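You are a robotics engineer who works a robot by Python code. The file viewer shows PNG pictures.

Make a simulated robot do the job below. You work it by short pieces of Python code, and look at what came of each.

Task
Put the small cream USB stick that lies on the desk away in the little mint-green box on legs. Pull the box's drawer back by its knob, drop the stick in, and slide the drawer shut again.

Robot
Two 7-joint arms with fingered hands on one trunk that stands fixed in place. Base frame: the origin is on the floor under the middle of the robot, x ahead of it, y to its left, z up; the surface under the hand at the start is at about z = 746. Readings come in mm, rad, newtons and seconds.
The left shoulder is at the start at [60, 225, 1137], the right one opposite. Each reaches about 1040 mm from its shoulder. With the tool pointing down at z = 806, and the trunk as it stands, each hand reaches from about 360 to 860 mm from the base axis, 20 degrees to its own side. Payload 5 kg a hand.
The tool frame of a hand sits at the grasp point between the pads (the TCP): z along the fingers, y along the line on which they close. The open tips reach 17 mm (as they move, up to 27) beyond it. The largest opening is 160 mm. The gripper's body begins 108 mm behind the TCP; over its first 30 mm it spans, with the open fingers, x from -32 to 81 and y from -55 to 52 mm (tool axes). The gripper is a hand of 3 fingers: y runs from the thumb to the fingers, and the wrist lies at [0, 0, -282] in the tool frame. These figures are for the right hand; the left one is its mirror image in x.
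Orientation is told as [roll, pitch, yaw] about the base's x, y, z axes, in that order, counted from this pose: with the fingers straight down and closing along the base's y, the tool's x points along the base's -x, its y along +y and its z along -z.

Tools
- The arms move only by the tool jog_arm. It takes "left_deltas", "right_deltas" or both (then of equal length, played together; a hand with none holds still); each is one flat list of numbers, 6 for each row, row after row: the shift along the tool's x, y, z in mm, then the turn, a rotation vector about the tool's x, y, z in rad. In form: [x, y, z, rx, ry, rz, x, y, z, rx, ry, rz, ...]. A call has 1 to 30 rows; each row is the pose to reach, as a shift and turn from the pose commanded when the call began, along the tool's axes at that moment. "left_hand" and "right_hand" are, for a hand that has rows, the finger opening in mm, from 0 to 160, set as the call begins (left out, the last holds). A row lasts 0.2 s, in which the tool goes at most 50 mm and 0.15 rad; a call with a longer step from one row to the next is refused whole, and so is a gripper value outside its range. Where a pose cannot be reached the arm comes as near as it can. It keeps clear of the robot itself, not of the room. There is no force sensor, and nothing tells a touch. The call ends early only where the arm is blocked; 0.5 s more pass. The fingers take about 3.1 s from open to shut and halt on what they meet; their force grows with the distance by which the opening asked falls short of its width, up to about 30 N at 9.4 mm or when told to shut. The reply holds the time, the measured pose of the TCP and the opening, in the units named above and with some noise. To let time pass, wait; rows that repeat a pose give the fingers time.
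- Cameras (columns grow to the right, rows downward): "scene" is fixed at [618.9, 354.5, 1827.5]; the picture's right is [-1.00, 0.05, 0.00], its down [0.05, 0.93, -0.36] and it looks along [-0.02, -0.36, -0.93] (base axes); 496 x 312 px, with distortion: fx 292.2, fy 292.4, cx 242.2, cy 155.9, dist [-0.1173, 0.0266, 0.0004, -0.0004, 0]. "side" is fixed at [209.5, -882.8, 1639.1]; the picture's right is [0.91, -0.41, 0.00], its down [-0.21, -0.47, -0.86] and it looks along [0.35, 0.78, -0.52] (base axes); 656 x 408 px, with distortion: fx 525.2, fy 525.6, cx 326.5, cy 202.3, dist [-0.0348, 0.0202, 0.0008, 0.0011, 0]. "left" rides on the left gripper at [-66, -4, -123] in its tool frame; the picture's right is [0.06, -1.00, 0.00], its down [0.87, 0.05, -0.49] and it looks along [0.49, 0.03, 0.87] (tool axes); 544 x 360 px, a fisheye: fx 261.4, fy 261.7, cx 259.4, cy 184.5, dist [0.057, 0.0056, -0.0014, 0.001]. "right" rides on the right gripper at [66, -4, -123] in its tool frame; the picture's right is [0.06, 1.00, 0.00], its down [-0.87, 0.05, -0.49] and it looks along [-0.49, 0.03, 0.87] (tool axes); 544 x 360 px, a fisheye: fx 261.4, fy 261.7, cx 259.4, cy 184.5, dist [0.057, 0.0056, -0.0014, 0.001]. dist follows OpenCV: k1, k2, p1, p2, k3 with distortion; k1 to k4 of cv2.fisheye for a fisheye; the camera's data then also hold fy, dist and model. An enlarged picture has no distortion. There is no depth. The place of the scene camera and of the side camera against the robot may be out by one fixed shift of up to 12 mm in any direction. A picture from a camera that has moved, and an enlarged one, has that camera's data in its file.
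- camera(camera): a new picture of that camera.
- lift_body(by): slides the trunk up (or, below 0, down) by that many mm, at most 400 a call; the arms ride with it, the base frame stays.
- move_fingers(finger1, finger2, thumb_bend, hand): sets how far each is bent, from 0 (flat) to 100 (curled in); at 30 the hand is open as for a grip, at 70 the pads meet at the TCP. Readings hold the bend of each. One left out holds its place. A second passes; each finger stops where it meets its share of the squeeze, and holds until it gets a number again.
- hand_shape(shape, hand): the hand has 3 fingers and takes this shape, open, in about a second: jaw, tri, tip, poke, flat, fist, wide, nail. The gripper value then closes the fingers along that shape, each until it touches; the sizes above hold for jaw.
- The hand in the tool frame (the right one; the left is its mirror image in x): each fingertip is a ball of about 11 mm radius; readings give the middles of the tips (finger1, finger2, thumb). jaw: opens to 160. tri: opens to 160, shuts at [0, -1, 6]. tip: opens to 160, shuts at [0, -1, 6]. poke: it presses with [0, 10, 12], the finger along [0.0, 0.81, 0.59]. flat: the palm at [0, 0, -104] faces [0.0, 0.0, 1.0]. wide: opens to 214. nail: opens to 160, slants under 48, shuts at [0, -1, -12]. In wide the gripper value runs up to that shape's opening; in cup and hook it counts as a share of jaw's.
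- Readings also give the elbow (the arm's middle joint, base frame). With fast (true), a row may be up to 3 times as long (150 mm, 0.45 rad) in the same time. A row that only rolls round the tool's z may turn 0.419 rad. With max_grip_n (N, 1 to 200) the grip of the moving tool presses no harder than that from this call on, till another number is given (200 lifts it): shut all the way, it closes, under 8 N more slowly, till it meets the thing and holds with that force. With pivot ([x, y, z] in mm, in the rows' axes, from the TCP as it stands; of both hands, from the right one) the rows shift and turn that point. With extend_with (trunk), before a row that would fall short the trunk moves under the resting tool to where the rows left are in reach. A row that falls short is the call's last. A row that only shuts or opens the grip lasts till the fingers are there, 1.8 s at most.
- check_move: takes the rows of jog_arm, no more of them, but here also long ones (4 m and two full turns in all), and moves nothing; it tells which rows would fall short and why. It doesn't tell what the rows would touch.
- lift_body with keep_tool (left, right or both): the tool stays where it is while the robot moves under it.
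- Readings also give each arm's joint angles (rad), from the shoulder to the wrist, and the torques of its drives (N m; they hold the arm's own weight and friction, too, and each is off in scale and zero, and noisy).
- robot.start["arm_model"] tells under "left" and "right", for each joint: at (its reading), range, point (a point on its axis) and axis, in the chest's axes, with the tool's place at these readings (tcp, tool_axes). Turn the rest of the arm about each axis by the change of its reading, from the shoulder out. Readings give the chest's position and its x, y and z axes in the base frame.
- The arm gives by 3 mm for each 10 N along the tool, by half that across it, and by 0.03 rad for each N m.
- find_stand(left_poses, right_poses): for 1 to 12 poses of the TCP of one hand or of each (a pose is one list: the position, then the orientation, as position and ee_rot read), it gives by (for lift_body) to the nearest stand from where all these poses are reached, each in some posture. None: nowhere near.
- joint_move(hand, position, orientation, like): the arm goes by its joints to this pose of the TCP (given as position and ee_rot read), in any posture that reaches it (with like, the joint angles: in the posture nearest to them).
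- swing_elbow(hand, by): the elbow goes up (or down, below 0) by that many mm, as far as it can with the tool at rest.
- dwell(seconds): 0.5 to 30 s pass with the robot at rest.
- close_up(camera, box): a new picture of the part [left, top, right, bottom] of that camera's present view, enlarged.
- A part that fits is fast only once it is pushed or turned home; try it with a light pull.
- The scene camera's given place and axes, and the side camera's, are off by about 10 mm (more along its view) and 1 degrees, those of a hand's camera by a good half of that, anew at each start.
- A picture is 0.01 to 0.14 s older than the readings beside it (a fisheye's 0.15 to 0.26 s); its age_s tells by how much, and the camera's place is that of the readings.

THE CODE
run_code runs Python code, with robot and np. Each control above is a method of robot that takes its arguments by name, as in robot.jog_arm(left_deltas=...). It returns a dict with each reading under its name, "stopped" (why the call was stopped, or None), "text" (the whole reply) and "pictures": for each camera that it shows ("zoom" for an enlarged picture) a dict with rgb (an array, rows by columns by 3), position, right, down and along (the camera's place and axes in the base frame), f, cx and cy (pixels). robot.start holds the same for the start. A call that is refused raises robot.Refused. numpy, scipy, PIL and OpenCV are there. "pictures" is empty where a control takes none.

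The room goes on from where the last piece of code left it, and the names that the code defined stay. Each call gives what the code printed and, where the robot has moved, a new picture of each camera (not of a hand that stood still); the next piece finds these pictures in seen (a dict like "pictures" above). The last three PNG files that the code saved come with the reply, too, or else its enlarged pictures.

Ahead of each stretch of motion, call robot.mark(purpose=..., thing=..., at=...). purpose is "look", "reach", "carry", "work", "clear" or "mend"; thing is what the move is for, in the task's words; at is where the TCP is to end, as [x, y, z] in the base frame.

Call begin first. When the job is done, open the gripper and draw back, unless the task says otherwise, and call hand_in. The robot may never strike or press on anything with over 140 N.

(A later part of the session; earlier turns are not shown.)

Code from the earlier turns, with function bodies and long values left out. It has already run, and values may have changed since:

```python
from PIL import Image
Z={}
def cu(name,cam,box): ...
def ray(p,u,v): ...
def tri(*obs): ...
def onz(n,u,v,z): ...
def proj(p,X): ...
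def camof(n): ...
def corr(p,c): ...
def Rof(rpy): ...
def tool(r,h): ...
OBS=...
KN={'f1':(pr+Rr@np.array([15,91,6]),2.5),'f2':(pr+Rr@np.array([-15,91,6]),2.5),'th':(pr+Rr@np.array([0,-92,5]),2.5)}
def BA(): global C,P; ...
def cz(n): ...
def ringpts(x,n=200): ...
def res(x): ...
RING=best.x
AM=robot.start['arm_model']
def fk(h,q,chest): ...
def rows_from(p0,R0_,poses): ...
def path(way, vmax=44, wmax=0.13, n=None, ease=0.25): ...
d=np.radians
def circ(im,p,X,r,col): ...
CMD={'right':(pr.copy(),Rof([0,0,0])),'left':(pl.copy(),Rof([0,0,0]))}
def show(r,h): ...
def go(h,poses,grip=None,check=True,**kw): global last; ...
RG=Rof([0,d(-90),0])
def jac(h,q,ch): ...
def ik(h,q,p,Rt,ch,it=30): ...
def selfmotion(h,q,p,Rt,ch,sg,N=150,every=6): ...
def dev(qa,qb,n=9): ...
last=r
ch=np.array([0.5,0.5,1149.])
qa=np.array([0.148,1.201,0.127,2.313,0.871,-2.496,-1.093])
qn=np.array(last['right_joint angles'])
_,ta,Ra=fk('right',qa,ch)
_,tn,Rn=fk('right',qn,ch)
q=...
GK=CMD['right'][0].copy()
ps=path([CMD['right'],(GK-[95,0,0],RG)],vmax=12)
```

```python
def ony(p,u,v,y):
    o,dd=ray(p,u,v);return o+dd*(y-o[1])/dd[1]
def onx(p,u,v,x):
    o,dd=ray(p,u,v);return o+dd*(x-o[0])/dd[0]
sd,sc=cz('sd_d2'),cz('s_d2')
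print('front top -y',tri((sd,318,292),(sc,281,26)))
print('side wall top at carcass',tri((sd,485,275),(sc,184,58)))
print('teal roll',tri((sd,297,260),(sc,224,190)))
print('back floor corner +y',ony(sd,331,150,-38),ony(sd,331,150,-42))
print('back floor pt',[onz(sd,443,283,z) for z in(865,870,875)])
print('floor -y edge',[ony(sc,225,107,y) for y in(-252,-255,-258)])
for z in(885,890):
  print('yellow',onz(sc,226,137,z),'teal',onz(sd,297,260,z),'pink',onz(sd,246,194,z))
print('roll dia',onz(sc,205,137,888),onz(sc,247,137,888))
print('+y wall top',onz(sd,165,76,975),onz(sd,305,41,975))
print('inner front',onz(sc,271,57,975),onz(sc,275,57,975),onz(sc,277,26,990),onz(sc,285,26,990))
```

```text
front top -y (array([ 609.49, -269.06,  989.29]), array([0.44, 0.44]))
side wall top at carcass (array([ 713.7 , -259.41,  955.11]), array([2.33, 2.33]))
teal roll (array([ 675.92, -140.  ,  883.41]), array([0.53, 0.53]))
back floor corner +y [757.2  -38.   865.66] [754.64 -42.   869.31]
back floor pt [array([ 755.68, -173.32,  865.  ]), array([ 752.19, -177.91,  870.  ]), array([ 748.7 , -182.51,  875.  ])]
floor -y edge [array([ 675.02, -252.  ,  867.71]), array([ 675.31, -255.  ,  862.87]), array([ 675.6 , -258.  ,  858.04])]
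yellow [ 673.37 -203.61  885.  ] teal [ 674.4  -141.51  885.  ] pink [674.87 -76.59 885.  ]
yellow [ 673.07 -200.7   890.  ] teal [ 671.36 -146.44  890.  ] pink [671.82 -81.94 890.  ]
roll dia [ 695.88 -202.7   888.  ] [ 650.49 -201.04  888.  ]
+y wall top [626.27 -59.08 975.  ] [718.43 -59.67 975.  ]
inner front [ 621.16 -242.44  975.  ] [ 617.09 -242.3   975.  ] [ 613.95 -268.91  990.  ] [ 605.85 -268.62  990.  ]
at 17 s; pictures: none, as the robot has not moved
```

```python
OFF=np.array([0,0,10.5])
ch=np.array([0.5,0.3,1149.])
QR=np.array(last['right_joint angles'])
ringQ=ringpts(RING,120)
stem=np.array([[651,113,z] for z in np.arange(750,1110,10.)])
def seg(a,b,n=12): return a+np.outer(np.linspace(0,1,n),b-a)
def body(h,q):
    pts,t,R=fk(h,q,ch);pts=pts+OFF*0.5;t=t+OFF;w=t-282*R[:,2]
    sx=1 if h=='right' else -1
    S=[('upper',seg(pts[1],pts[3]),65),('fore',np.vstack([seg(pts[3],pts[4],4),seg(pts[4],w)]),58),('wrist',seg(w,t-150*R[:,2],6),50),
       ('palm',np.array([t+R@[0,y,-125] for y in(-22,0,22)]),40),('cam',np.array([t+R@[66*sx,-4,-128]]),28),
       ('fing',np.vstack([seg(t+R@[x,s*45,-95],t+R@[x,s*50,-45],4) for x in(-15,15) for s in(-1,1)]+[seg(t+R@[x,s*50,-45],t+R@[x,s*20,5],4) for x in(-15,15) for s in(-1,1)]),14)]
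    return S,pts
RB=body('right',QR)[0]
def mind(A,B): return np.sqrt(((A[:,None]-B[None])**2).sum(-1)).min()
def boxd(A,lo,hi): return np.linalg.norm(np.maximum(0,np.maximum(np.array(lo)-A,A-np.array(hi))),axis=1).min()
def sim(q,poses,every=2,h='left'):
    lim=np.array(AM[h]['range']);prev=None
    for i,(p,R) in enumerate(poses):
        q,e=ik(h,q,p-OFF,R,ch)
        if i%every==0 or i==len(poses)-1:
            S,pts=body(h,q)
            dr=min((min(mind(A,ringQ)-17,mind(A,stem)-10)-r,n) for n,A,r in S)
            da=min((mind(A,B)-r-r2,n+'/'+n2) for n,A,r in S for n2,B,r2 in RB)
            db=min((min(boxd(A,[713,-270,980],[872,-20,992]),boxd(A,[606,-270,856],[614,-20,991]),boxd(A,[614,-260,856],[760,-254,957]),boxd(A,[614,-38,856],[760,-31,957]))-r,n) for n,A,r in S)
            print(i,p.round(),q,'el',pts[3].round(),'ring %.0f %s'%dr,'arm %.0f %s'%da,'box %.0f %s'%db,'' if ((q>lim[:,0])&(q<lim[:,1])).all() and e<1e-3 else 'LIMIT')
    return q
np.set_printoptions(linewidth=200)
pl1,Rl1=tool(last,'left');print(pl1)
for yaw in(-90,90):
    print('YAW',yaw)
    Rp=Rof([0,0,d(yaw)]);RD=Rof([0,d(-25),0])
    q=sim(np.array(last['left_joint angles']),path([(pl1,Rof([0,0,0])),(np.array([641,340,830.]),Rp)]),every=4)
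    q=sim(q,path([(np.array([641,340,830.]),Rp),(np.array([641,340,760.]),Rp)]),every=9)
    drop=np.array([715,-173,905.])
    way=[(np.array([641,340,800.]),Rp),(np.array([540,250,920.]),Rof([0,d(-8),d(yaw*0.75)])),(np.array([460,60,1040.]),Rof([0,d(-20),d(yaw*0.35)])),(np.array([520,-120,1060.]),Rof([0,d(-25),d(yaw*0.05)])),(drop-150*RD[:,2],RD)]
    q=sim(q,path(way))
    q=sim(q,path([way[-1],(drop,RD)],vmax=25))
```

```text
[ 450.5  281.1 1261.2]
YAW -90
0 [ 452.  282. 1257.] [-0.16  0.01  0.05  1.71 -0.91  1.81  1.23] el [ 104.  354. 1523.] ring 170 cam arm 320 upper/upper box 394 fing 
4 [ 494.  294. 1164.] [-0.08  0.13  0.    1.81 -0.8   1.49  0.99] el [ 151.  353. 1515.] ring 137 cam arm 320 upper/upper box 338 fing 
8 [ 553.  313. 1028.] [ 0.05  0.38 -0.    1.82 -0.74  1.13  0.61] el [ 245.  358. 1477.] ring 106 cam arm 320 upper/upper box 297 fing 
12 [613. 331. 893.] [ 0.2   0.69  0.05  1.68 -0.79  0.93  0.21] el [ 340.  374. 1393.] ring 114 fore arm 320 upper/upper box 260 cam 
16 [641. 340. 830.] [ 0.26  0.84  0.08  1.56 -0.84  0.89  0.01] el [ 376.  382. 1340.] ring 115 fore arm 320 upper/upper box 267 cam 
0 [641. 340. 811.] [ 0.26  0.88  0.07  1.55 -0.84  0.86  0.02] el [ 383.  382. 1328.] ring 120 fore arm 320 upper/upper box 267 cam 
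2 [641. 340. 760.] [ 0.28  0.97  0.05  1.52 -0.85  0.78  0.07] el [ 400.  382. 1295.] ring 124 cam arm 320 upper/upper box 267 cam 
0 [639. 339. 803.] [ 0.27  0.89  0.07  1.56 -0.84  0.83  0.04] el [ 385.  382. 1324.] ring 122 fore arm 320 upper/upper box 266 cam 
2 [621. 328. 822.] [ 0.26  0.82  0.07  1.65 -0.81  0.81  0.12] el [ 370.  384. 1347.] ring 117 cam arm 320 upper/upper box 257 cam 
4 [588. 302. 861.] [ 0.23  0.69  0.08  1.8  -0.76  0.76  0.26] el [ 339.  382. 1389.] ring 106 cam arm 308 cam/fing box 238 cam 
6 [545. 257. 913.] [ 0.18  0.53  0.1   1.99 -0.67  0.71  0.48] el [ 293.  373. 1438.] ring 96 cam arm 284 cam/fing box 214 cam 
8 [507. 200. 964.] [ 0.04  0.37  0.08  2.17 -0.6   0.62  0.82] el [ 240.  353. 1481.] ring 79 cam arm 248 fing/fing box 203 cam 
10 [ 476.  135. 1010.] [-0.18  0.25  0.05  2.29 -0.62  0.56  1.26] el [ 193.  331. 1509.] ring 61 cam arm 196 fing/palm box 173 fing 
12 [ 460.   59. 1040.] [-0.48  0.23 -0.    2.33 -0.79  0.54  1.87] el [ 177.  300. 1522.] ring 51 cam arm 143 fing/palm box 144 fing 
14 [ 474.  -24. 1052.] [-0.73  0.38 -0.05  2.2  -0.94  0.63  2.36] el [ 198.  234. 1522.] ring 66 cam arm 92 fing/palm box 113 fing 
16 [ 507. -102. 1059.] [-0.88  0.57 -0.09  1.97 -0.98  0.77  2.6 ] el [ 221.  157. 1507.] ring 102 fing arm 74 fing/palm box 93 fing 
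18 [ 568. -151. 1055.] [-0.87  0.75 -0.09  1.69 -0.95  0.88  2.57] el [ 257.  102. 1473.] ring 122 palm arm 79 fing/fing box 56 fing 
20 [ 621. -168. 1047.] [-0.82  0.87 -0.09  1.49 -0.93  0.94  2.48] el [ 290.   79. 1442.] ring 134 palm arm 72 fing/fing box 31 fing 
22 [ 648. -173. 1042.] [-0.79  0.93 -0.08  1.38 -0.92  0.98  2.42] el [ 306.   71. 1424.] ring 123 fore arm 74 fing/fing box 32 fing 
23 [ 652. -173. 1041.] [-0.78  0.93 -0.08  1.37 -0.92  0.98  2.42] el [ 308.   70. 1422.] ring 121 fore arm 75 fing/fing box 33 fing 
0 [ 654. -173. 1036.] [-0.78  0.94 -0.08  1.37 -0.92  0.97  2.42] el [ 310.   69. 1419.] ring 119 fore arm 72 fing/fing box 31 fing 
2 [ 669. -173. 1003.] [-0.75  1.   -0.09  1.34 -0.92  0.92  2.44] el [ 325.   60. 1399.] ring 102 fore arm 57 fing/fing box 17 fing 
4 [ 688. -173.  963.] [-0.72  1.08 -0.09  1.3  -0.92  0.87  2.46] el [ 343.   51. 1372.] ring 84 fore arm 54 fing/fing box 2 fing 
6 [ 707. -173.  923.] [-0.68  1.16 -0.1   1.23 -0.92  0.83  2.47] el [ 361.   42. 1342.] ring 67 fore arm 53 fing/fing box 1 fing 
8 [ 715. -173.  905.] [-0.67  1.2  -0.1   1.2  -0.92  0.81  2.47] el [ 368.   39. 1327.] ring 61 fore arm 51 palm/fing box 3 fing 
YAW 90
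0 [ 452.  282. 1257.] [-0.16  0.01  0.05  1.71 -0.91  1.81  1.26] el [ 104.  354. 1523.] ring 171 cam arm 320 upper/upper box 394 fing 
4 [ 494.  294. 1164.] [-0.1   0.13 -0.01  1.81 -0.8   1.49  1.7 ] el [ 151.  352. 1515.] ring 165 palm arm 320 upper/upper box 342 fing 
8 [ 553.  313. 1028.] [-0.03  0.38 -0.11  1.82 -0.69  1.12  2.27] el [ 246.  347. 1480.] ring 136 fing arm 320 upper/upper box 287 fing 
12 [613. 331. 893.] [ 0.02  0.7  -0.2   1.68 -0.55  0.86  2.75] el [ 347.  336. 1405.] ring 114 fore arm 320 upper/upper box 305 wrist 
16 [641. 340. 830.] [ 0.05  0.85 -0.24  1.56 -0.47  0.8   2.93] el [ 387.  329. 1355.] ring 115 fore arm 320 upper/upper box 311 wrist 
0 [641. 340. 811.] [ 0.06  0.89 -0.24  1.55 -0.46  0.77  2.94] el [ 395.  330. 1343.] ring 120 fore arm 320 upper/upper box 311 wrist 
2 [641. 340. 760.] [ 0.09  0.98 -0.23  1.52 -0.45  0.69  2.97] el [ 413.  330. 1309.] ring 134 fore arm 320 upper/upper box 307 fore 
0 [639. 339. 803.] [ 0.06  0.9  -0.24  1.56 -0.46  0.74  2.95] el [ 397.  329. 1340.] ring 121 fore arm 320 upper/upper box 309 wrist 
2 [621. 328. 822.] [ 0.01  0.84 -0.26  1.66 -0.49  0.71  2.96] el [ 384.  320. 1365.] ring 110 fore arm 320 upper/upper box 294 wrist 
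4 [588. 302. 861.] [-0.11  0.73 -0.3   1.82 -0.56  0.68  2.99] el [ 355.  299. 1409.] ring 100 fore arm 320 upper/upper box 264 wrist 
6 [545. 257. 913.] [-0.32  0.6  -0.36  2.01 -0.68  0.68  3.04] el [ 307.  269. 1460.] ring 99 wrist arm 291 fing/fing box 222 palm LIMIT
8 [507. 200. 964.] [-0.55  0.48 -0.38  2.15 -0.82  0.72  3.1 ] el [ 252.  247. 1498.] ring 72 fore arm 230 fing/fing box 173 fing LIMIT
10 [ 476.  135. 1010.] [-0.75  0.4  -0.35  2.22 -0.92  0.82  3.12] el [ 207.  235. 1519.] ring 70 palm arm 185 fing/fing box 150 fing LIMIT
12 [ 460.   59. 1040.] [-0.91  0.41 -0.27  2.2  -0.99  0.9   3.09] el [ 189.  208. 1526.] ring 50 cam arm 138 fing/palm box 135 fing LIMIT
14 [ 474.  -24. 1052.] [-0.96  0.51 -0.19  2.07 -0.99  0.92  2.99] el [ 198.  168. 1518.] ring 57 cam arm 88 fing/palm box 113 fing 
16 [ 507. -102. 1059.] [-0.95  0.63 -0.13  1.89 -0.99  0.92  2.83] el [ 219.  127. 1501.] ring 109 cam arm 75 fing/palm box 93 fing 
18 [ 568. -151. 1055.] [-0.88  0.77 -0.09  1.66 -0.98  0.94  2.64] el [ 259.   95. 1470.] ring 127 palm arm 79 fing/fing box 56 fing 
20 [ 621. -168. 1047.] [-0.81  0.87 -0.07  1.48 -0.96  0.97  2.51] el [ 292.   79. 1440.] ring 136 palm arm 72 fing/fing box 31 fing 
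22 [ 648. -173. 1042.] [-0.77  0.93 -0.06  1.38 -0.95  0.99  2.44] el [ 309.   73. 1423.] ring 122 fore arm 74 fing/fing box 32 fing 
23 [ 652. -173. 1041.] [-0.77  0.93 -0.06  1.37 -0.95  0.99  2.43] el [ 311.   73. 1421.] ring 120 fore arm 75 fing/fing box 33 fing 
0 [ 654. -173. 1036.] [-0.76  0.94 -0.06  1.37 -0.95  0.98  2.43] el [ 313.   72. 1418.] ring 118 fore arm 72 fing/fing box 31 fing 
2 [ 669. -173. 1003.] [-0.74  1.   -0.06  1.34 -0.95  0.93  2.45] el [ 328.   64. 1398.] ring 100 fore arm 57 fing/fing box 17 fing 
4 [ 688. -173.  963.] [-0.7   1.08 -0.07  1.3  -0.95  0.88  2.47] el [ 346.   54. 1371.] ring 82 fore arm 54 fing/fing box 2 fing 
6 [ 707. -173.  923.] [-0.67  1.16 -0.07  1.23 -0.96  0.84  2.48] el [ 363.   46. 1341.] ring 65 fore arm 53 fing/fing box 1 fing 
8 [ 715. -173.  905.] [-0.66  1.2  -0.08  1.2  -0.96  0.82  2.48] el [ 370.   42. 1326.] ring 58 fore arm 51 palm/fing box 3 fing
at 17 s; pictures: none, as the robot has not moved
```

```python
E={nm:onz(cz('s_stick'),u,v,754) for nm,(u,v) in dict(a=(223,113),b=(249,113),c=(223,181),d=(249,181),e=(227,202),f=(245,202)).items()}
print(E)
ctr=(E['a']+E['b']+E['c']+E['d'])/4;ax=(E['c']+E['d'])/2-(E['a']+E['b'])/2;yw=np.arctan2(ax[1],ax[0])-np.pi
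print(ctr,np.degrees(yw))
robot.mark(purpose='reach',thing='the cream USB stick',at=[float(ctr[0]),float(ctr[1]+3),750])
r=robot.hand_shape(shape='nail',hand='left');last=r;show(r,'left');show(r,'right')
CMD['left']=(tool(r,'left')[0],Rof([0,0,0]))
RP=Rof([0,0,yw])
hov=np.array([ctr[0],ctr[1]+3,812.])
ps=path([CMD['left'],(np.array([625,337,900.]),Rof([0,0,yw*0.88])),(hov,RP)]);print(len(ps))
r=go('left',ps,grip=30)
cu('l_h1','left',[180,80,340,260])
```

```text
{'a': array([649.18, 318.93, 754.  ]), 'b': array([630.71, 319.7 , 754.  ]), 'c': array([650.38, 363.85, 754.  ]), 'd': array([632.19, 364.62, 754.  ]), 'e': array([647.96, 377.56, 754.  ]), 'f': array([635.43, 378.09, 754.  ])}
[640.62 341.78 754.  ] -91.71344931922872
t 17.6 stopped None
  left position [450.9, 280.9, 1261.5]
  left ee_rot [-0.003, 0.0, 0.0]
  left finger_gap 159.8
  left bend [30.0, 30.0, 30.0]
  left fingertips [[-14.7, 90.9, 5.8], [15.2, 91.0, 6.3], [0.0, -92.3, 4.6]]
  left joint angles [-0.159, 0.014, 0.051, 1.693, -0.92, 1.831, 1.236]
  left joint torques [-4.23, -9.95, 5.01, -9.41, -0.15, 0.05, 0.07]
  left elbow [104.3, 352.2, 1516.9]
  chest [0.8, -0.2, 1149.2]
t 17.6 stopped None
  right position [588.1, -146.9, 923.3]
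  right ee_rot [1.66, -1.567, -1.659]
  right finger_gap 13.6
  right bend [69.0, 69.0, 65.0]
  right fingertips [[15.4, 13.9, 6.5], [-15.5, 12.2, 5.1], [-0.5, -18.5, 3.5]]
  right joint angles [0.389, 1.316, 0.302, 2.421, 0.885, -2.78, -1.157]
  right joint torques [-6.68, -20.0, 7.47, 1.27, -1.06, -1.1, -0.48]
  right elbow [433.2, -380.4, 1148.6]
  chest [0.8, -0.2, 1149.2]
18
t 21.5 stopped None
  left position [642.0, 344.2, 814.7]
  left ee_rot [-0.002, -0.001, -1.602]
  left finger_gap 30.8
  left bend [68.0, 68.0, 53.0]
  left fingertips [[-15.1, 24.5, -12.3], [14.8, 24.8, -12.1], [-0.2, -28.1, -12.8]]
  left joint angles [0.274, 0.869, 0.084, 1.546, -0.846, 0.871, -0.021]
  left joint torques [-9.65, -26.45, 5.73, -6.36, -0.01, 0.07, 0.06]
  left elbow [377.7, 387.2, 1320.7]
  chest [0.9, -0.1, 1148.4]
l_h1 {'position': array([634.1, 276.6, 937.7]), 'right': array([-1. ,  0.1,  0. ]), 'down': array([0.09, 0.87, 0.49]), 'along': array([ 0.04,  0.49, -0.87]), 'f': 742.5, 'cx': 269.9, 'cy': 318.6, 'age_s': 0.199, 'rgb': (544, 544, 3)}
at 22 s; pictures: scene, right, left, side, l_h1.png
```

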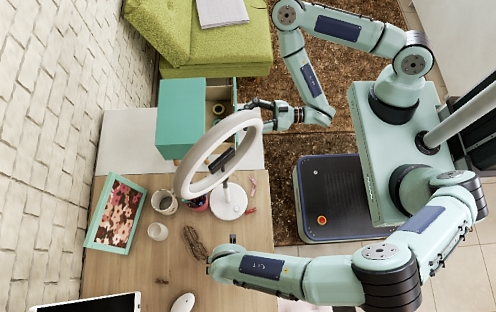

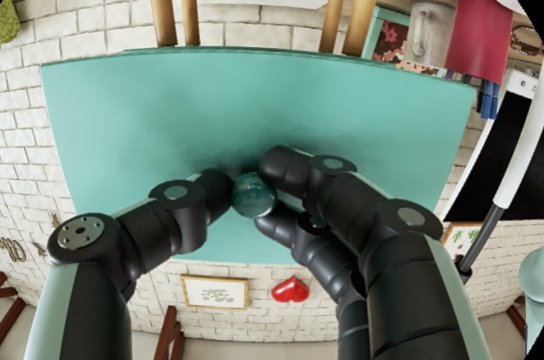

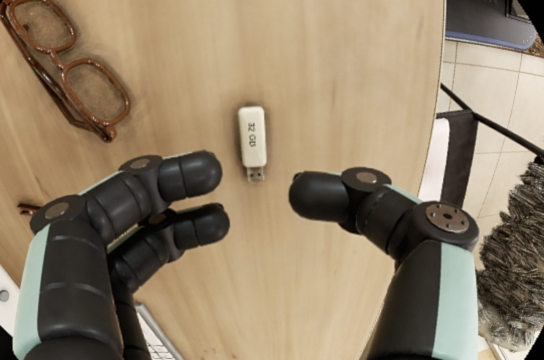

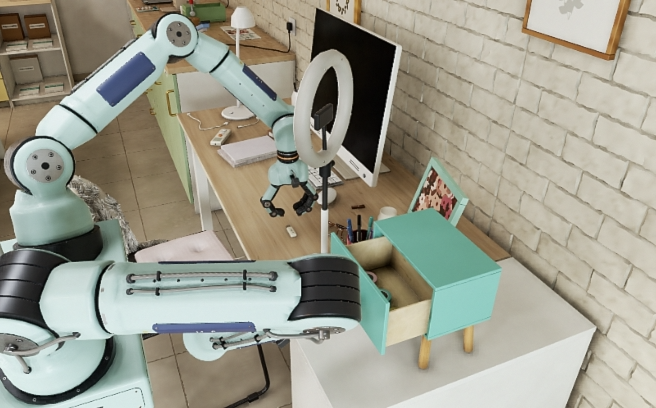

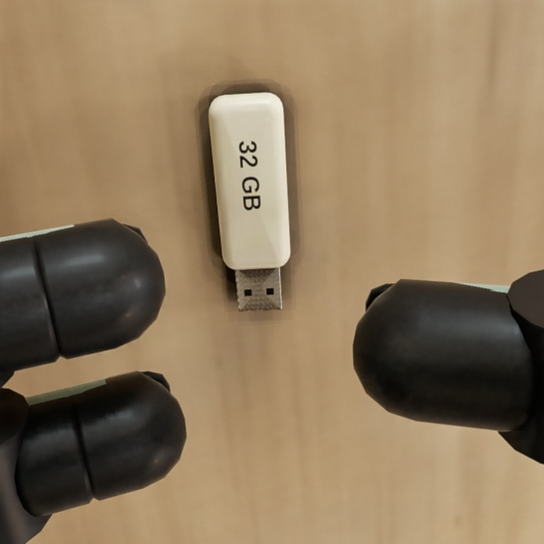

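```python
cu('sd_h1','side',[245,180,335,250])
p3,R3=tool(last,'left')
OBS['text'].append(('l_h1',250,175));OBS['plug'].append(('l_h1',259,308))
for n,v,o in(('lf1',[-15,24.6,-12.2],[('l_h1',100,288)]),('lf2',[15,24.7,-12.1],[('l_h1',128,430)]),('lth',[0,-28.1,-12.8],[('l_h1',424,350)])):
    OBS[n]=o;KN[n]=(p3+R3@np.array(v),1.0)
ZP={}
BA()
a=Z['sd_h1']['rgb'].copy()
for n in('lf1','lf2','lth'): circ(a,cz('sd_h1'),KN[n][0],11,(0,0,255))
Image.fromarray(a).save('o2.png')
a=Z['l_h1']['rgb'].copy()
for n in('lf1','lf2','lth'): circ(a,cz('l_h1'),KN[n][0],11,(0,0,255))
Image.fromarray(a).save('o3.png')
print({k:KN[k][0] for k in('lf1','lf2','lth')})
```

```text
sd_h1 {'position': array([ 209.5, -882.8, 1639.1]), 'right': array([ 0.91, -0.41,  0.  ]), 'down': array([-0.21, -0.47, -0.86]), 'along': array([ 0.35,  0.78, -0.52]), 'f': 3085.5, 'cx': 542.9, 'cy': 131.2, 'age_s': 0.119, 'rgb': (412, 656, 3)}
cost 19.84766282950112 185
scene [ 1.3  -8.85 -0.54] [-0.4   0.3  -0.34]
side [ 1.02 -0.92 -2.26] [-0.01  0.06 -0.49]
right [ 3.21 -8.36  9.45] [-0.14  0.01  0.57]
left [ 0.5  -1.38  1.8 ] [-0.07  0.12  0.1 ]
red [566.75 154.32 757.43] [[-0.5, -0.2], [-0.2, 0.4], [1.5, -0.9]]
pink1 [554.32  77.19 753.01] [[-0.0, -0.6], [0.1, -1.1]]
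pink2 [554.09  35.2  762.44] [[0.0, 0.7], [-0.1, 1.3]]
button [621.16 147.48 767.97] [[0.5, 0.2], [0.4, 0.6], [0.4, 1.0], [0.2, 0.4]]
deskc [493.29  -7.   747.18] [[0.0, -0.0], [0.5, -0.5], [0.0, -0.1], [0.8, 0.2]]
text [643.17 334.43 760.89] [[-0.6, -0.9], [-0.4, -0.4], [-0.3, -0.3], [-0.2, 0.7]]
plug [644.42 372.79 758.39] [[-0.3, -0.0], [-0.1, -0.1], [-1.2, 1.4], [1.9, 0.7]]
knobface [ 680.64 -145.88  922.94] [[4.7, 1.1], [1.0, 0.1], [0.6, -0.0], [-3.5, 0.2], [0.1, 0.3], [1.1, 0.4]]
tb- [ 869.2  -271.4   990.71] [[0.6, -0.1], [0.8, -0.2], [0.9, -0.3]]
tb+ [871.3  -22.51 990.19] [[-1.0, -0.0], [-0.8, -0.5], [-0.4, 0.5]]
tf- [ 712.59 -270.64  991.81] [[0.4, 0.4], [-0.2, 0.4], [0.3, -0.6]]
tf+ [712.99 -22.35 991.48] [[0.1, -0.6], [0.7, -0.4]]
ft- [ 702.88 -269.56  990.11] [[-0.0, -0.1], [-0.5, 0.1], [-0.7, -0.3]]
ft+ [702.88 -24.2  991.61] [[0.1, -0.8], [0.9, -0.5]]
fb- [ 702.32 -269.63  857.13] [[0.1, -0.3], [0.3, -0.2]]
fb+ [703.04 -22.06 857.22] [[-0.0, 0.0], [-0.0, 0.0]]
f1 [ 557.59  -43.08 1200.97] [[1.3, -0.5], [0.8, 1.0], [1.3, 0.8]]
f2 [ 588.34  -43.09 1201.2 ] [[-0.9, -0.9], [-1.2, 0.1], [0.5, -0.3]]
th [ 570.99 -227.95 1201.1 ] [[0.8, -1.6], [0.3, -1.4]]
f1b [ 641.18 -116.51  918.82] [[-0.1, -0.4], [-0.2, 0.3]]
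f2b [ 640.91 -116.89  949.17] [[0.4, -0.7], [-0.1, 0.4]]
thb [ 641.24 -185.15  933.53] [[-2.1, 0.9], [-6.5, 0.1], [-4.5, 2.4]]
lf1 [666.06 328.76 826.98] [[-0.4, -1.0]]
lf2 [667.15 358.42 826.71] [[-0.1, 0.1]]
lth [613.51 345.45 827.86] [[-1.4, -1.3]]
{'lf1': array([666.14, 328.45, 826.87]), 'lf2': array([667.18, 358.43, 826.74]), 'lth': array([613.94, 345.09, 827.56])}
at 22 s; pictures: sd_h1.png, o2.png, o3.png
```

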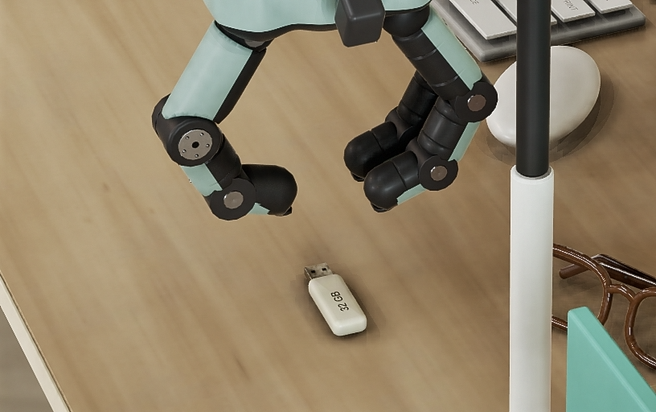

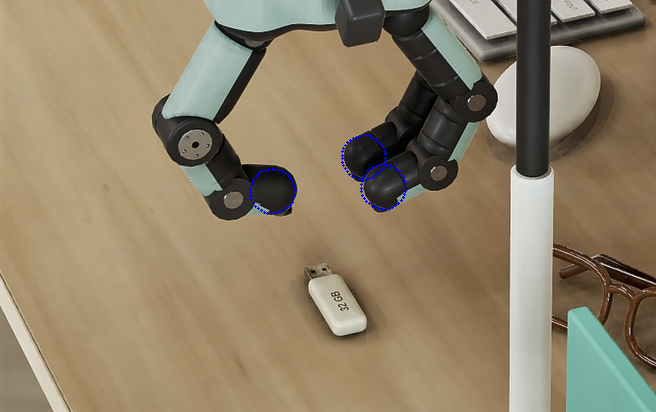

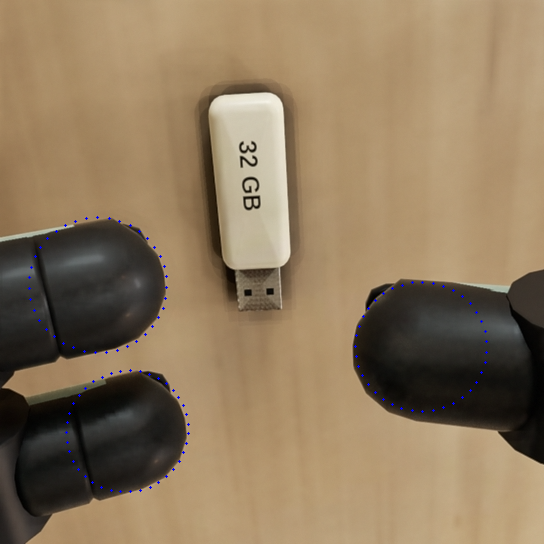

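```python
B=np.array([onz(cz('l_h1'),u,v,759) for u,v in((209,95),(283,92),(222,269),(291,266))]);print(B,B.mean(0))
ax=B[2:].mean(0)-B[:2].mean(0);print(np.degrees(np.arctan2(ax[1],ax[0])-np.pi))
bc=B.mean(0)
CMD['left']=(p3.copy(),RP)
g=np.array([bc[0],bc[1]+1,754.])+1.7*RP[:,1];print(g)
ps=path([CMD['left'],(np.array([g[0],g[1],780]),RP),(g,RP)],vmax=16);print(len(ps))
r=go('left',ps)
cu('l_h2','left',[180,130,340,270]);cu('sd_h2','side',[255,200,325,250])
```

```text
[[650.58 314.73 759.  ]
 [633.34 315.74 759.  ]
 [653.34 359.6  759.  ]
 [635.21 360.54 759.  ]] [643.12 337.65 759.  ]
-92.9520034458294
[644.82 338.6  754.  ]
6
t 23.2 stopped None
  left position [642.1, 339.2, 752.4]
  left ee_rot [-0.002, -0.001, -1.602]
  left finger_gap 30.8
  left bend [68.0, 68.0, 53.0]
  left fingertips [[-15.1, 24.5, -12.3], [14.8, 24.8, -12.1], [-0.2, -28.1, -12.8]]
  left joint angles [0.279, 0.984, 0.054, 1.506, -0.85, 0.777, 0.033]
  left joint torques [-10.0, -27.16, 5.06, -5.69, -0.18, -0.06, 0.12]
  left elbow [403.5, 378.2, 1281.9]
  chest [0.8, -0.3, 1148.4]
l_h2 {'position': array([637.7, 272.5, 876.1]), 'right': array([-1. ,  0.1,  0. ]), 'down': array([0.08, 0.87, 0.49]), 'along': array([ 0.04,  0.49, -0.87]), 'f': 840.0, 'cx': 269.7, 'cy': 217.3, 'age_s': 0.208, 'rgb': (544, 544, 3)}
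sd_h2 {'position': array([ 209.5, -882.8, 1639.1]), 'right': array([ 0.91, -0.41,  0.  ]), 'down': array([-0.21, -0.47, -0.86]), 'along': array([ 0.35,  0.78, -0.52]), 'f': 4321.6, 'cx': 628.6, 'cy': 18.8, 'age_s': 0.095, 'rgb': (412, 656, 3)}
at 23 s; pictures: scene, left, side, l_h2.png, sd_h2.png
```

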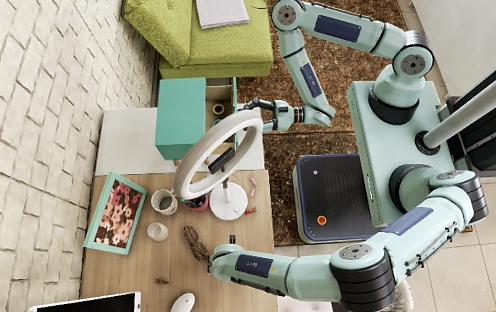

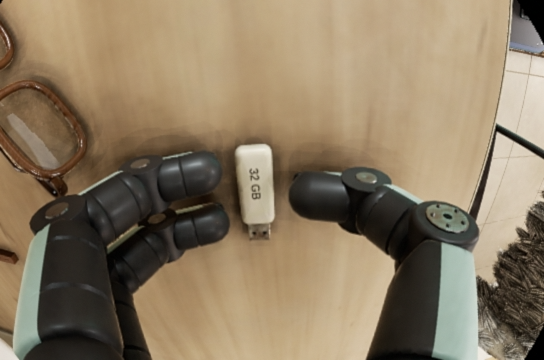

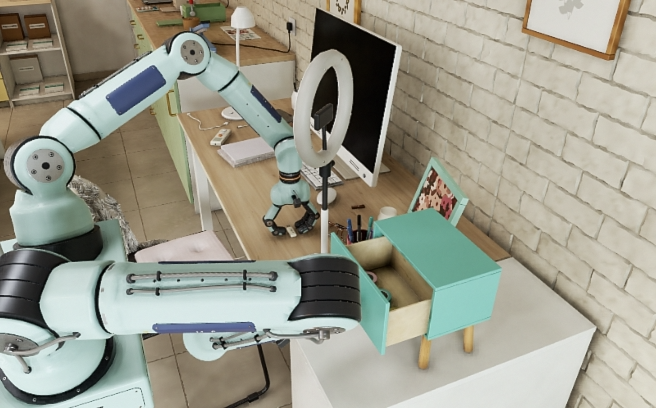

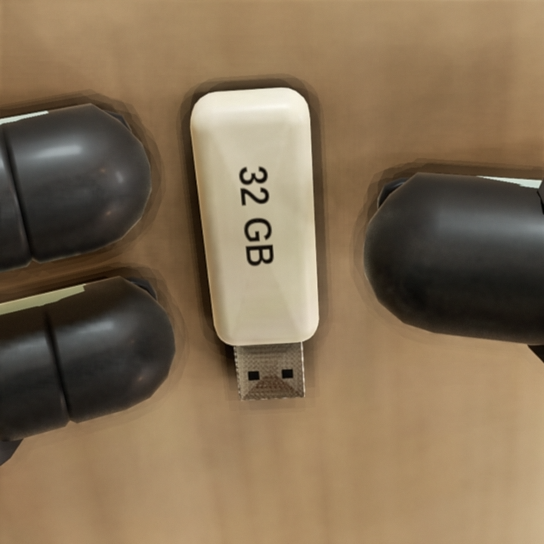

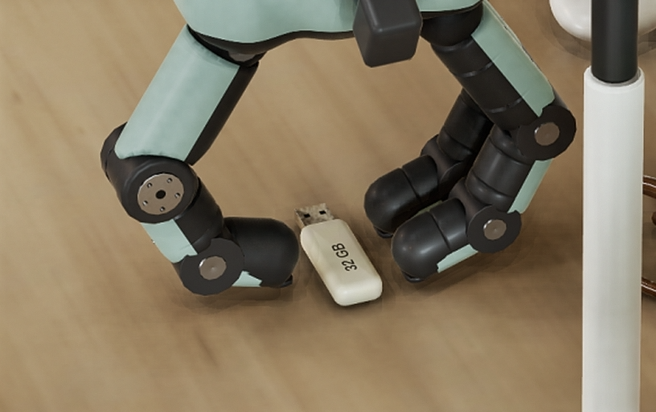

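```python
p4,R4=tool(last,'left')
print(tri((cz('l_h2'),256,216),(cz('sd_h2'),344,257)),tri((cz('l_h2'),256,216),(cz('l_h1'),250,175)),tri((cz('l_h2'),256,216),(cz('sd_h2'),344,257),(cz('s_stick'),236,142),(cz('l_h1'),250,175)))
print('plug holes',tri((cz('l_h2'),271,375),(cz('sd_h2'),315,214)),tri((cz('l_h2'),271,375),(cz('l_h1'),259,292)))
for z in(755,757,759):
    B=np.array([onz(cz('l_h2'),u,v,z) for u,v in((190,92),(308,88),(215,346),(320,342))]);print(z,B.mean(0),R4.T@(B.mean(0)-p4),np.linalg.norm(B[0]-B[1]), 'plug w',np.linalg.norm(onz(cz('l_h2'),237,375,z)-onz(cz('l_h2'),304,373,z)))
a=Z['sd_h2']['rgb'].copy()
for v in([-15,24.6,-12.2],[15,24.7,-12.1],[0,-28.1,-12.8]): circ(a,cz('sd_h2'),p4+R4@np.array(v),11,(0,0,255))
Image.fromarray(a).save('o2.png')
```

```text
(array([644.62, 336.9 , 758.63]), array([0.15, 0.15])) (array([643.49, 332.28, 766.76]), array([0.72, 0.72])) (array([643.55, 334.74, 760.7 ]), array([1.3 , 0.36, 0.65, 0.6 ]))
plug holes (array([645.72, 371.06, 756.16]), array([0.14, 0.14])) (array([644.6 , 365.03, 763.48]), array([0.5, 0.5]))
755 [644.73 341.12 755.  ] [ 2.    2.56 -2.61] 17.68298774051954 plug w 12.188314645819828
757 [644.6  339.96 757.  ] [ 0.83  2.47 -4.61] 17.385432507783623 plug w 11.983219395270838
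759 [644.47 338.8  759.  ] [-0.33  2.37 -6.6 ] 17.087877275047813 plug w 11.77812414472196
at 23 s; pictures: o2.png
```

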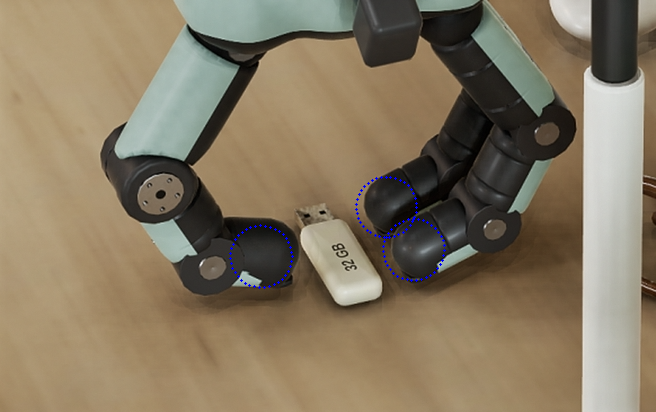

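```python
g=CMD['left'][0].copy()
r=go('left',[(g-[0,0,2.5],RP),(g-[0,0,4.5],RP)],check=False)
cu('l_h3','left',[180,130,340,270]);cu('sd_h3','side',[255,200,325,250])
```

```text
t 23.9 stopped None
  left position [642.4, 339.0, 748.9]
  left ee_rot [-0.002, -0.001, -1.602]
  left finger_gap 30.8
  left bend [68.0, 68.0, 53.0]
  left fingertips [[-15.1, 24.5, -12.3], [14.8, 24.8, -12.1], [-0.2, -28.1, -12.8]]
  left joint angles [0.281, 0.991, 0.052, 1.503, -0.85, 0.771, 0.035]
  left joint torques [-9.54, -26.72, 4.97, -5.69, -0.14, -0.03, 0.1]
  left elbow [404.6, 380.6, 1277.6]
  chest [0.8, -0.3, 1148.4]
l_h3 {'position': array([637.9, 273. , 872. ]), 'right': array([-1.  ,  0.09, -0.  ]), 'down': array([0.08, 0.87, 0.49]), 'along': array([ 0.05,  0.49, -0.87]), 'f': 840.0, 'cx': 269.7, 'cy': 217.3, 'age_s': 0.205, 'rgb': (544, 544, 3)}
sd_h3 {'position': array([ 209.5, -882.8, 1639.1]), 'right': array([ 0.91, -0.41,  0.  ]), 'down': array([-0.21, -0.47, -0.86]), 'along': array([ 0.35,  0.78, -0.52]), 'f': 4321.6, 'cx': 628.6, 'cy': 18.8, 'age_s': 0.092, 'rgb': (412, 656, 3)}
at 24 s; pictures: scene, left, side, l_h3.png, sd_h3.png
```

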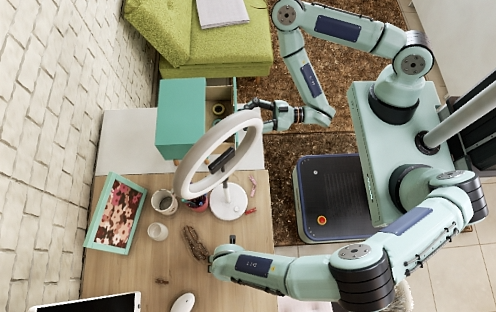

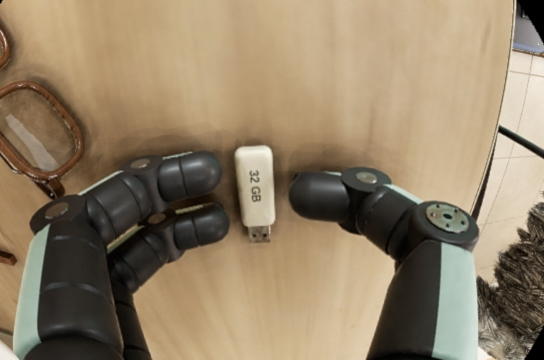

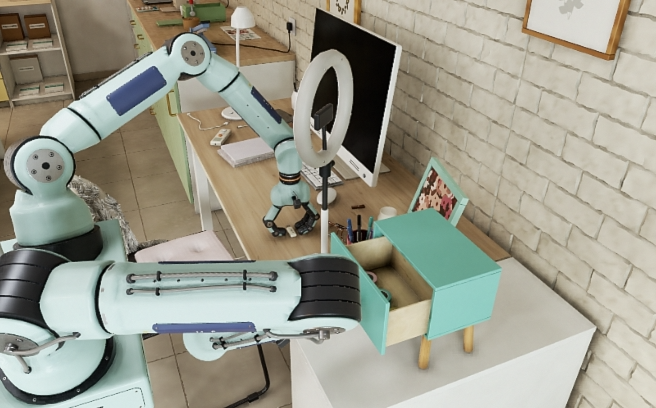

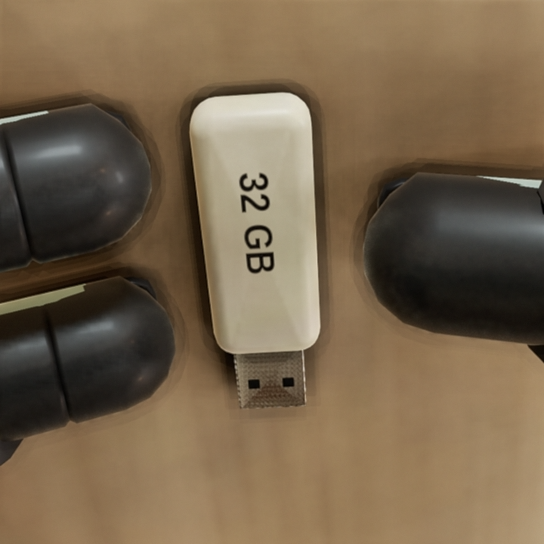

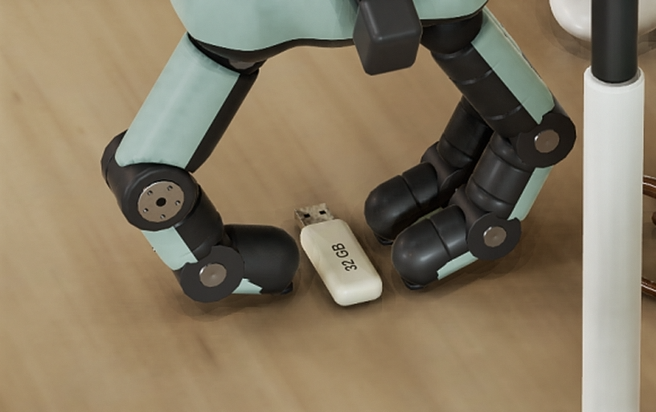

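```python
g=CMD['left'][0].copy()
r=go('left',[(g-[0,0,2.5],RP)],check=False)
cu('sd_h4','side',[255,200,325,250])
```

```text
t 24.3 stopped None
  left position [643.5, 340.6, 748.3]
  left ee_rot [-0.002, -0.001, -1.602]
  left finger_gap 30.9
  left bend [68.0, 68.0, 53.0]
  left fingertips [[-15.1, 24.5, -12.3], [14.8, 24.8, -12.1], [-0.2, -28.1, -12.8]]
  left joint angles [0.281, 0.995, 0.052, 1.497, -0.85, 0.773, 0.033]
  left joint torques [-8.9, -24.08, 4.49, -5.8, -0.19, -0.39, 0.05]
  left elbow [404.7, 379.1, 1278.8]
  chest [0.4, -0.5, 1148.5]
sd_h4 {'position': array([ 209.5, -882.8, 1639.1]), 'right': array([ 0.91, -0.41,  0.  ]), 'down': array([-0.21, -0.47, -0.86]), 'along': array([ 0.35,  0.78, -0.52]), 'f': 4321.6, 'cx': 628.6, 'cy': 18.8, 'age_s': 0.09, 'rgb': (412, 656, 3)}
at 24 s; pictures: scene, side, sd_h4.png
```

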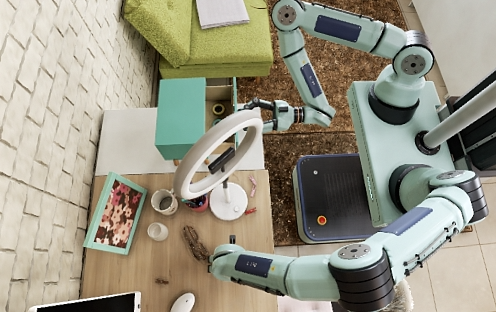

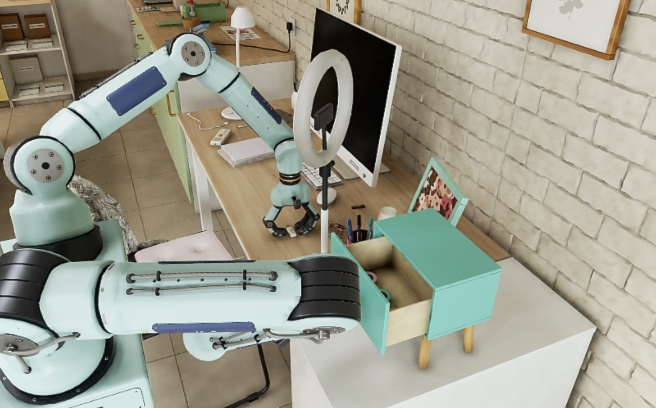

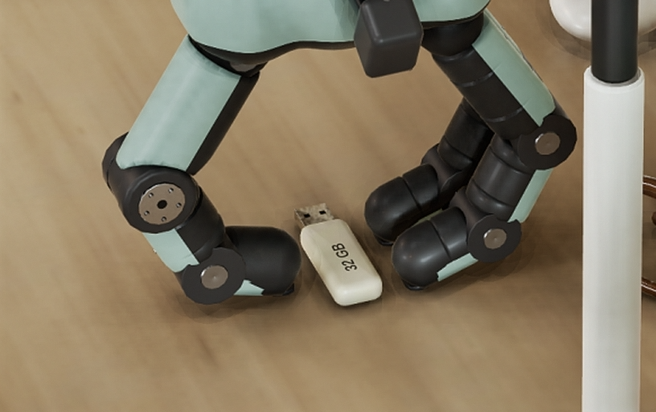

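```python
r=go('left',[CMD['left']],grip=0,check=False,max_grip_n=5)
print(r['right_finger_gap'],r['right_position'])
cu('l_h5','left',[180,130,340,270]);cu('sd_h5','side',[255,200,325,250])
```

```text
t 25.0 stopped None
  left position [643.4, 338.0, 748.7]
  left ee_rot [0.0, -0.001, -1.602]
  left finger_gap 21.4
  left bend [71.0, 71.0, 56.0]
  left fingertips [[-15.0, 18.6, -11.5], [15.1, 18.1, -11.8], [-0.7, -22.8, -13.0]]
  left joint angles [0.281, 0.995, 0.052, 1.497, -0.85, 0.773, 0.033]
  left joint torques [-8.88, -23.96, 4.26, -4.43, -0.14, -0.07, 0.09]
  left elbow [404.7, 379.1, 1278.8]
  chest [0.5, -0.4, 1148.4]
13.7 [588.1, -146.9, 923.3]
l_h5 {'position': array([638.8, 273.2, 871.1]), 'right': array([-1.  ,  0.09,  0.  ]), 'down': array([0.08, 0.87, 0.49]), 'along': array([ 0.05,  0.49, -0.87]), 'f': 840.0, 'cx': 269.7, 'cy': 217.3, 'age_s': 0.2, 'rgb': (544, 544, 3)}
sd_h5 {'position': array([ 209.5, -882.8, 1639.1]), 'right': array([ 0.91, -0.41,  0.  ]), 'down': array([-0.21, -0.47, -0.86]), 'along': array([ 0.35,  0.78, -0.52]), 'f': 4321.6, 'cx': 628.6, 'cy': 18.8, 'age_s': 0.12, 'rgb': (412, 656, 3)}
at 25 s; pictures: scene, left, side, l_h5.png, sd_h5.png
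```

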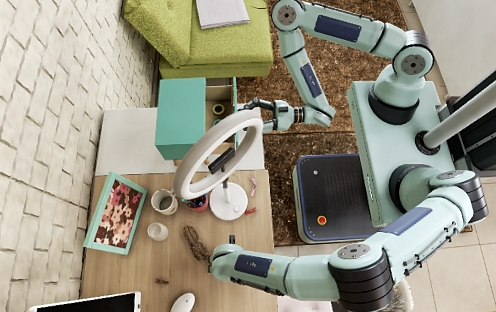

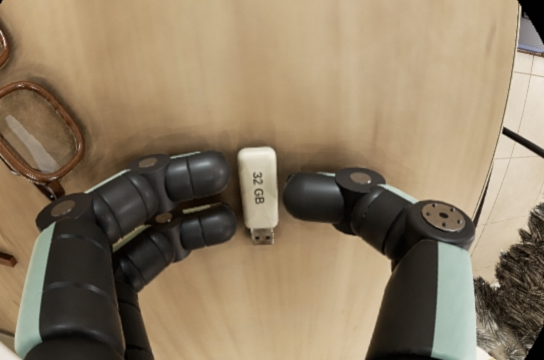

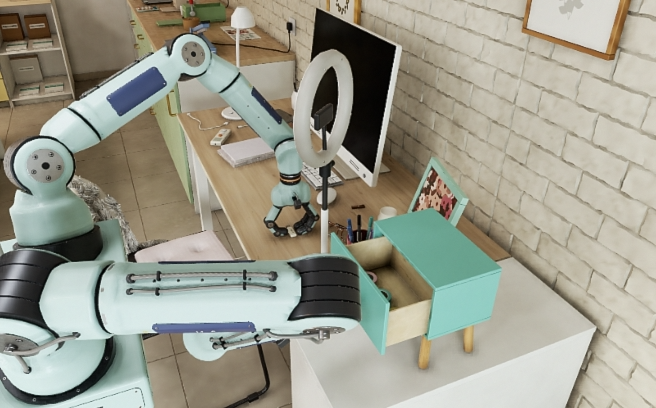

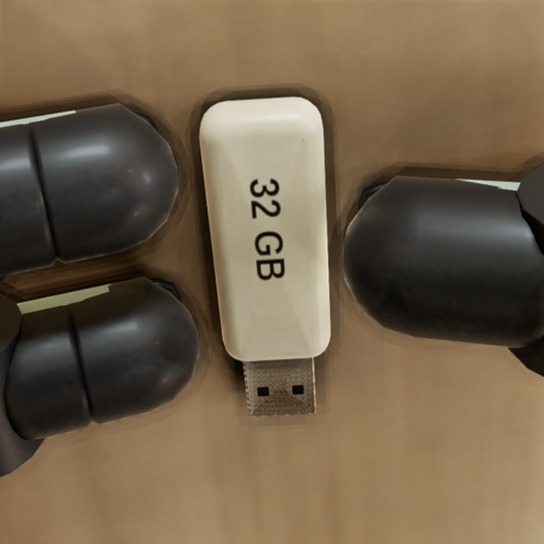

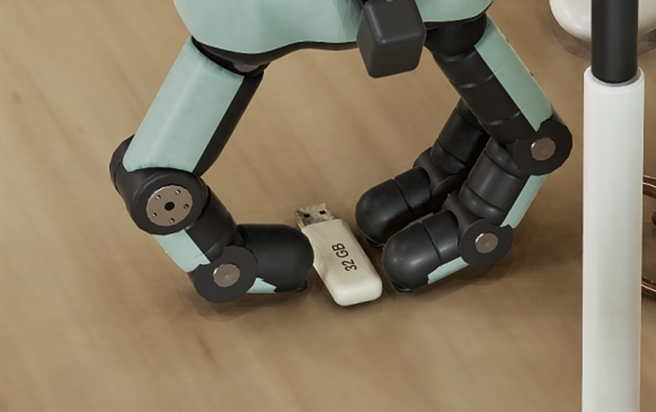

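```python
r=robot.camera(camera='left');print(r['text'][:500])
cu('l_h6','left',[180,130,340,270]);cu('sd_h6','side',[255,200,325,250])
```

```text
taken
l_h6 {'position': array([638.8, 273.2, 871.1]), 'right': array([-1.  ,  0.09,  0.  ]), 'down': array([0.08, 0.87, 0.49]), 'along': array([ 0.05,  0.49, -0.87]), 'f': 840.0, 'cx': 269.7, 'cy': 217.3, 'age_s': 0.2, 'rgb': (544, 544, 3)}
sd_h6 {'position': array([ 209.5, -882.8, 1639.1]), 'right': array([ 0.91, -0.41,  0.  ]), 'down': array([-0.21, -0.47, -0.86]), 'along': array([ 0.35,  0.78, -0.52]), 'f': 4321.6, 'cx': 628.6, 'cy': 18.8, 'age_s': 0.12, 'rgb': (412, 656, 3)}
at 25 s; pictures: l_h6.png, sd_h6.png
```

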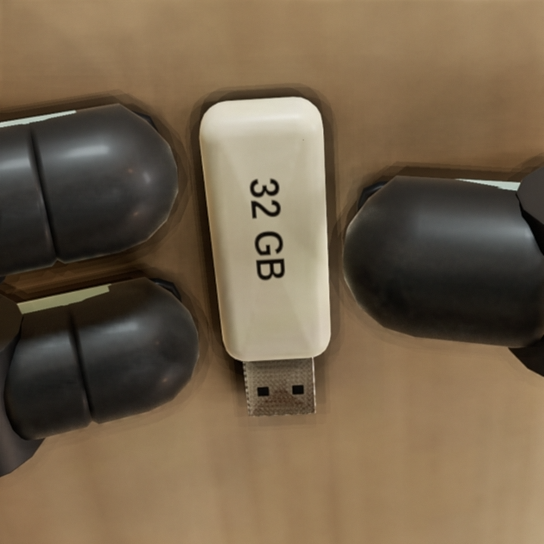

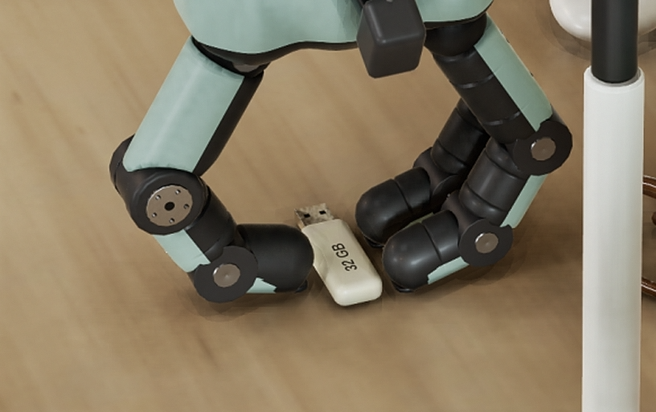

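```python
g=CMD['left'][0].copy()
r=go('left',[(g+[0,0,1.5],RP)]*3,grip=0,check=False,max_grip_n=9)
cu('l_h7','left',[180,130,340,270]);cu('sd_h7','side',[255,200,325,250])
```

```text
t 26.1 stopped None
  left position [643.8, 338.7, 749.0]
  left ee_rot [0.0, -0.001, -1.602]
  left finger_gap 13.3
  left bend [72.0, 72.0, 56.0]
  left fingertips [[-15.0, 15.1, -12.3], [14.6, 15.7, -12.4], [0.1, -20.4, -13.4]]
  left joint angles [0.281, 0.993, 0.052, 1.503, -0.85, 0.768, 0.035]
  left joint torques [-9.1, -25.56, 4.39, -4.61, -0.12, 0.22, 0.11]
  left elbow [403.8, 381.3, 1278.6]
  chest [0.7, -0.3, 1148.4]
l_h7 {'position': array([637.1, 271.5, 870.4]), 'right': array([-1. ,  0.1,  0. ]), 'down': array([0.08, 0.87, 0.49]), 'along': array([ 0.05,  0.49, -0.87]), 'f': 840.0, 'cx': 269.7, 'cy': 217.3, 'age_s': 0.195, 'rgb': (544, 544, 3)}
sd_h7 {'position': array([ 209.5, -882.8, 1639.1]), 'right': array([ 0.91, -0.41,  0.  ]), 'down': array([-0.21, -0.47, -0.86]), 'along': array([ 0.35,  0.78, -0.52]), 'f': 4321.6, 'cx': 628.6, 'cy': 18.8, 'age_s': 0.115, 'rgb': (412, 656, 3)}
at 26 s; pictures: scene, left, side, l_h7.png, sd_h7.png
```

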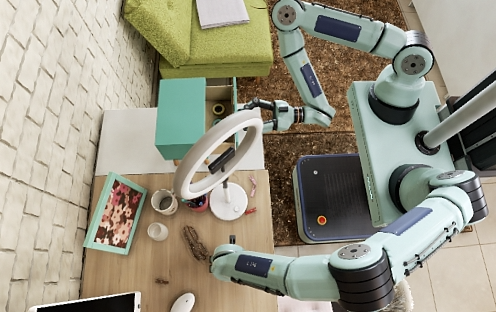

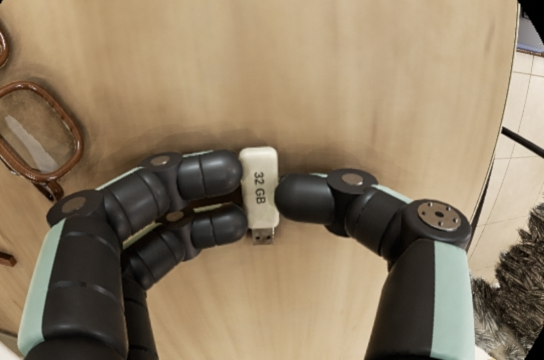

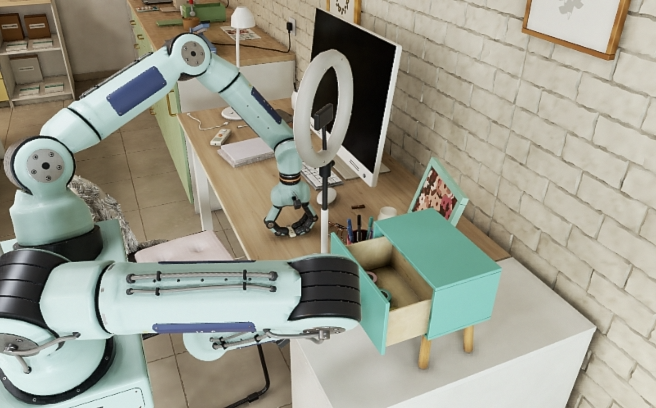

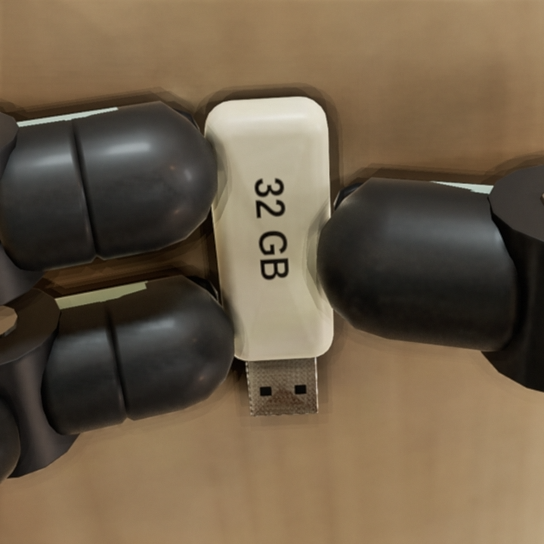

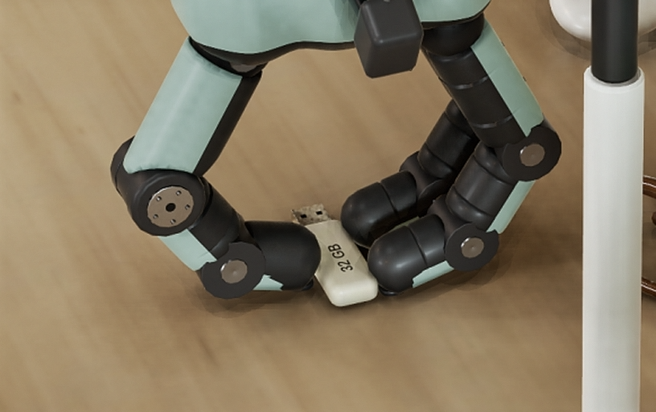

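```python
robot.mark(purpose='carry',thing='the cream USB stick',at=[700,-173,912])
g=CMD['left'][0].copy()
r=go('left',[(g+[0,0,z],RP) for z in(4,11,19,27,35,43,50)],check=False)
cu('l_h8','left',[180,130,340,270]);cu('sd_h8','side',[245,170,335,250])
```

```text
t 28.0 stopped None
  left position [642.5, 340.3, 795.1]
  left ee_rot [-0.002, -0.003, -1.602]
  left finger_gap 12.7
  left bend [72.0, 72.0, 57.0]
  left fingertips [[-15.0, 15.1, -12.3], [14.6, 15.7, -12.4], [0.1, -20.4, -13.4]]
  left joint angles [0.264, 0.906, 0.065, 1.534, -0.834, 0.838, -0.005]
  left joint torques [-9.79, -26.42, 5.36, -6.63, -0.15, 0.13, 0.05]
  left elbow [390.5, 379.5, 1310.8]
  chest [0.8, -0.2, 1148.4]
l_h8 {'position': array([636.1, 273.2, 919.3]), 'right': array([-1. ,  0.1,  0. ]), 'down': array([0.08, 0.87, 0.49]), 'along': array([ 0.05,  0.49, -0.87]), 'f': 840.0, 'cx': 269.7, 'cy': 217.3, 'age_s': 0.186, 'rgb': (544, 544, 3)}
sd_h8 {'position': array([ 209.5, -882.8, 1639.1]), 'right': array([ 0.91, -0.41,  0.  ]), 'down': array([-0.21, -0.47, -0.86]), 'along': array([ 0.35,  0.78, -0.52]), 'f': 2699.3, 'cx': 515.9, 'cy': 166.2, 'age_s': 0.106, 'rgb': (412, 656, 3)}
at 28 s; pictures: scene, left, side, l_h8.png, sd_h8.png
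```

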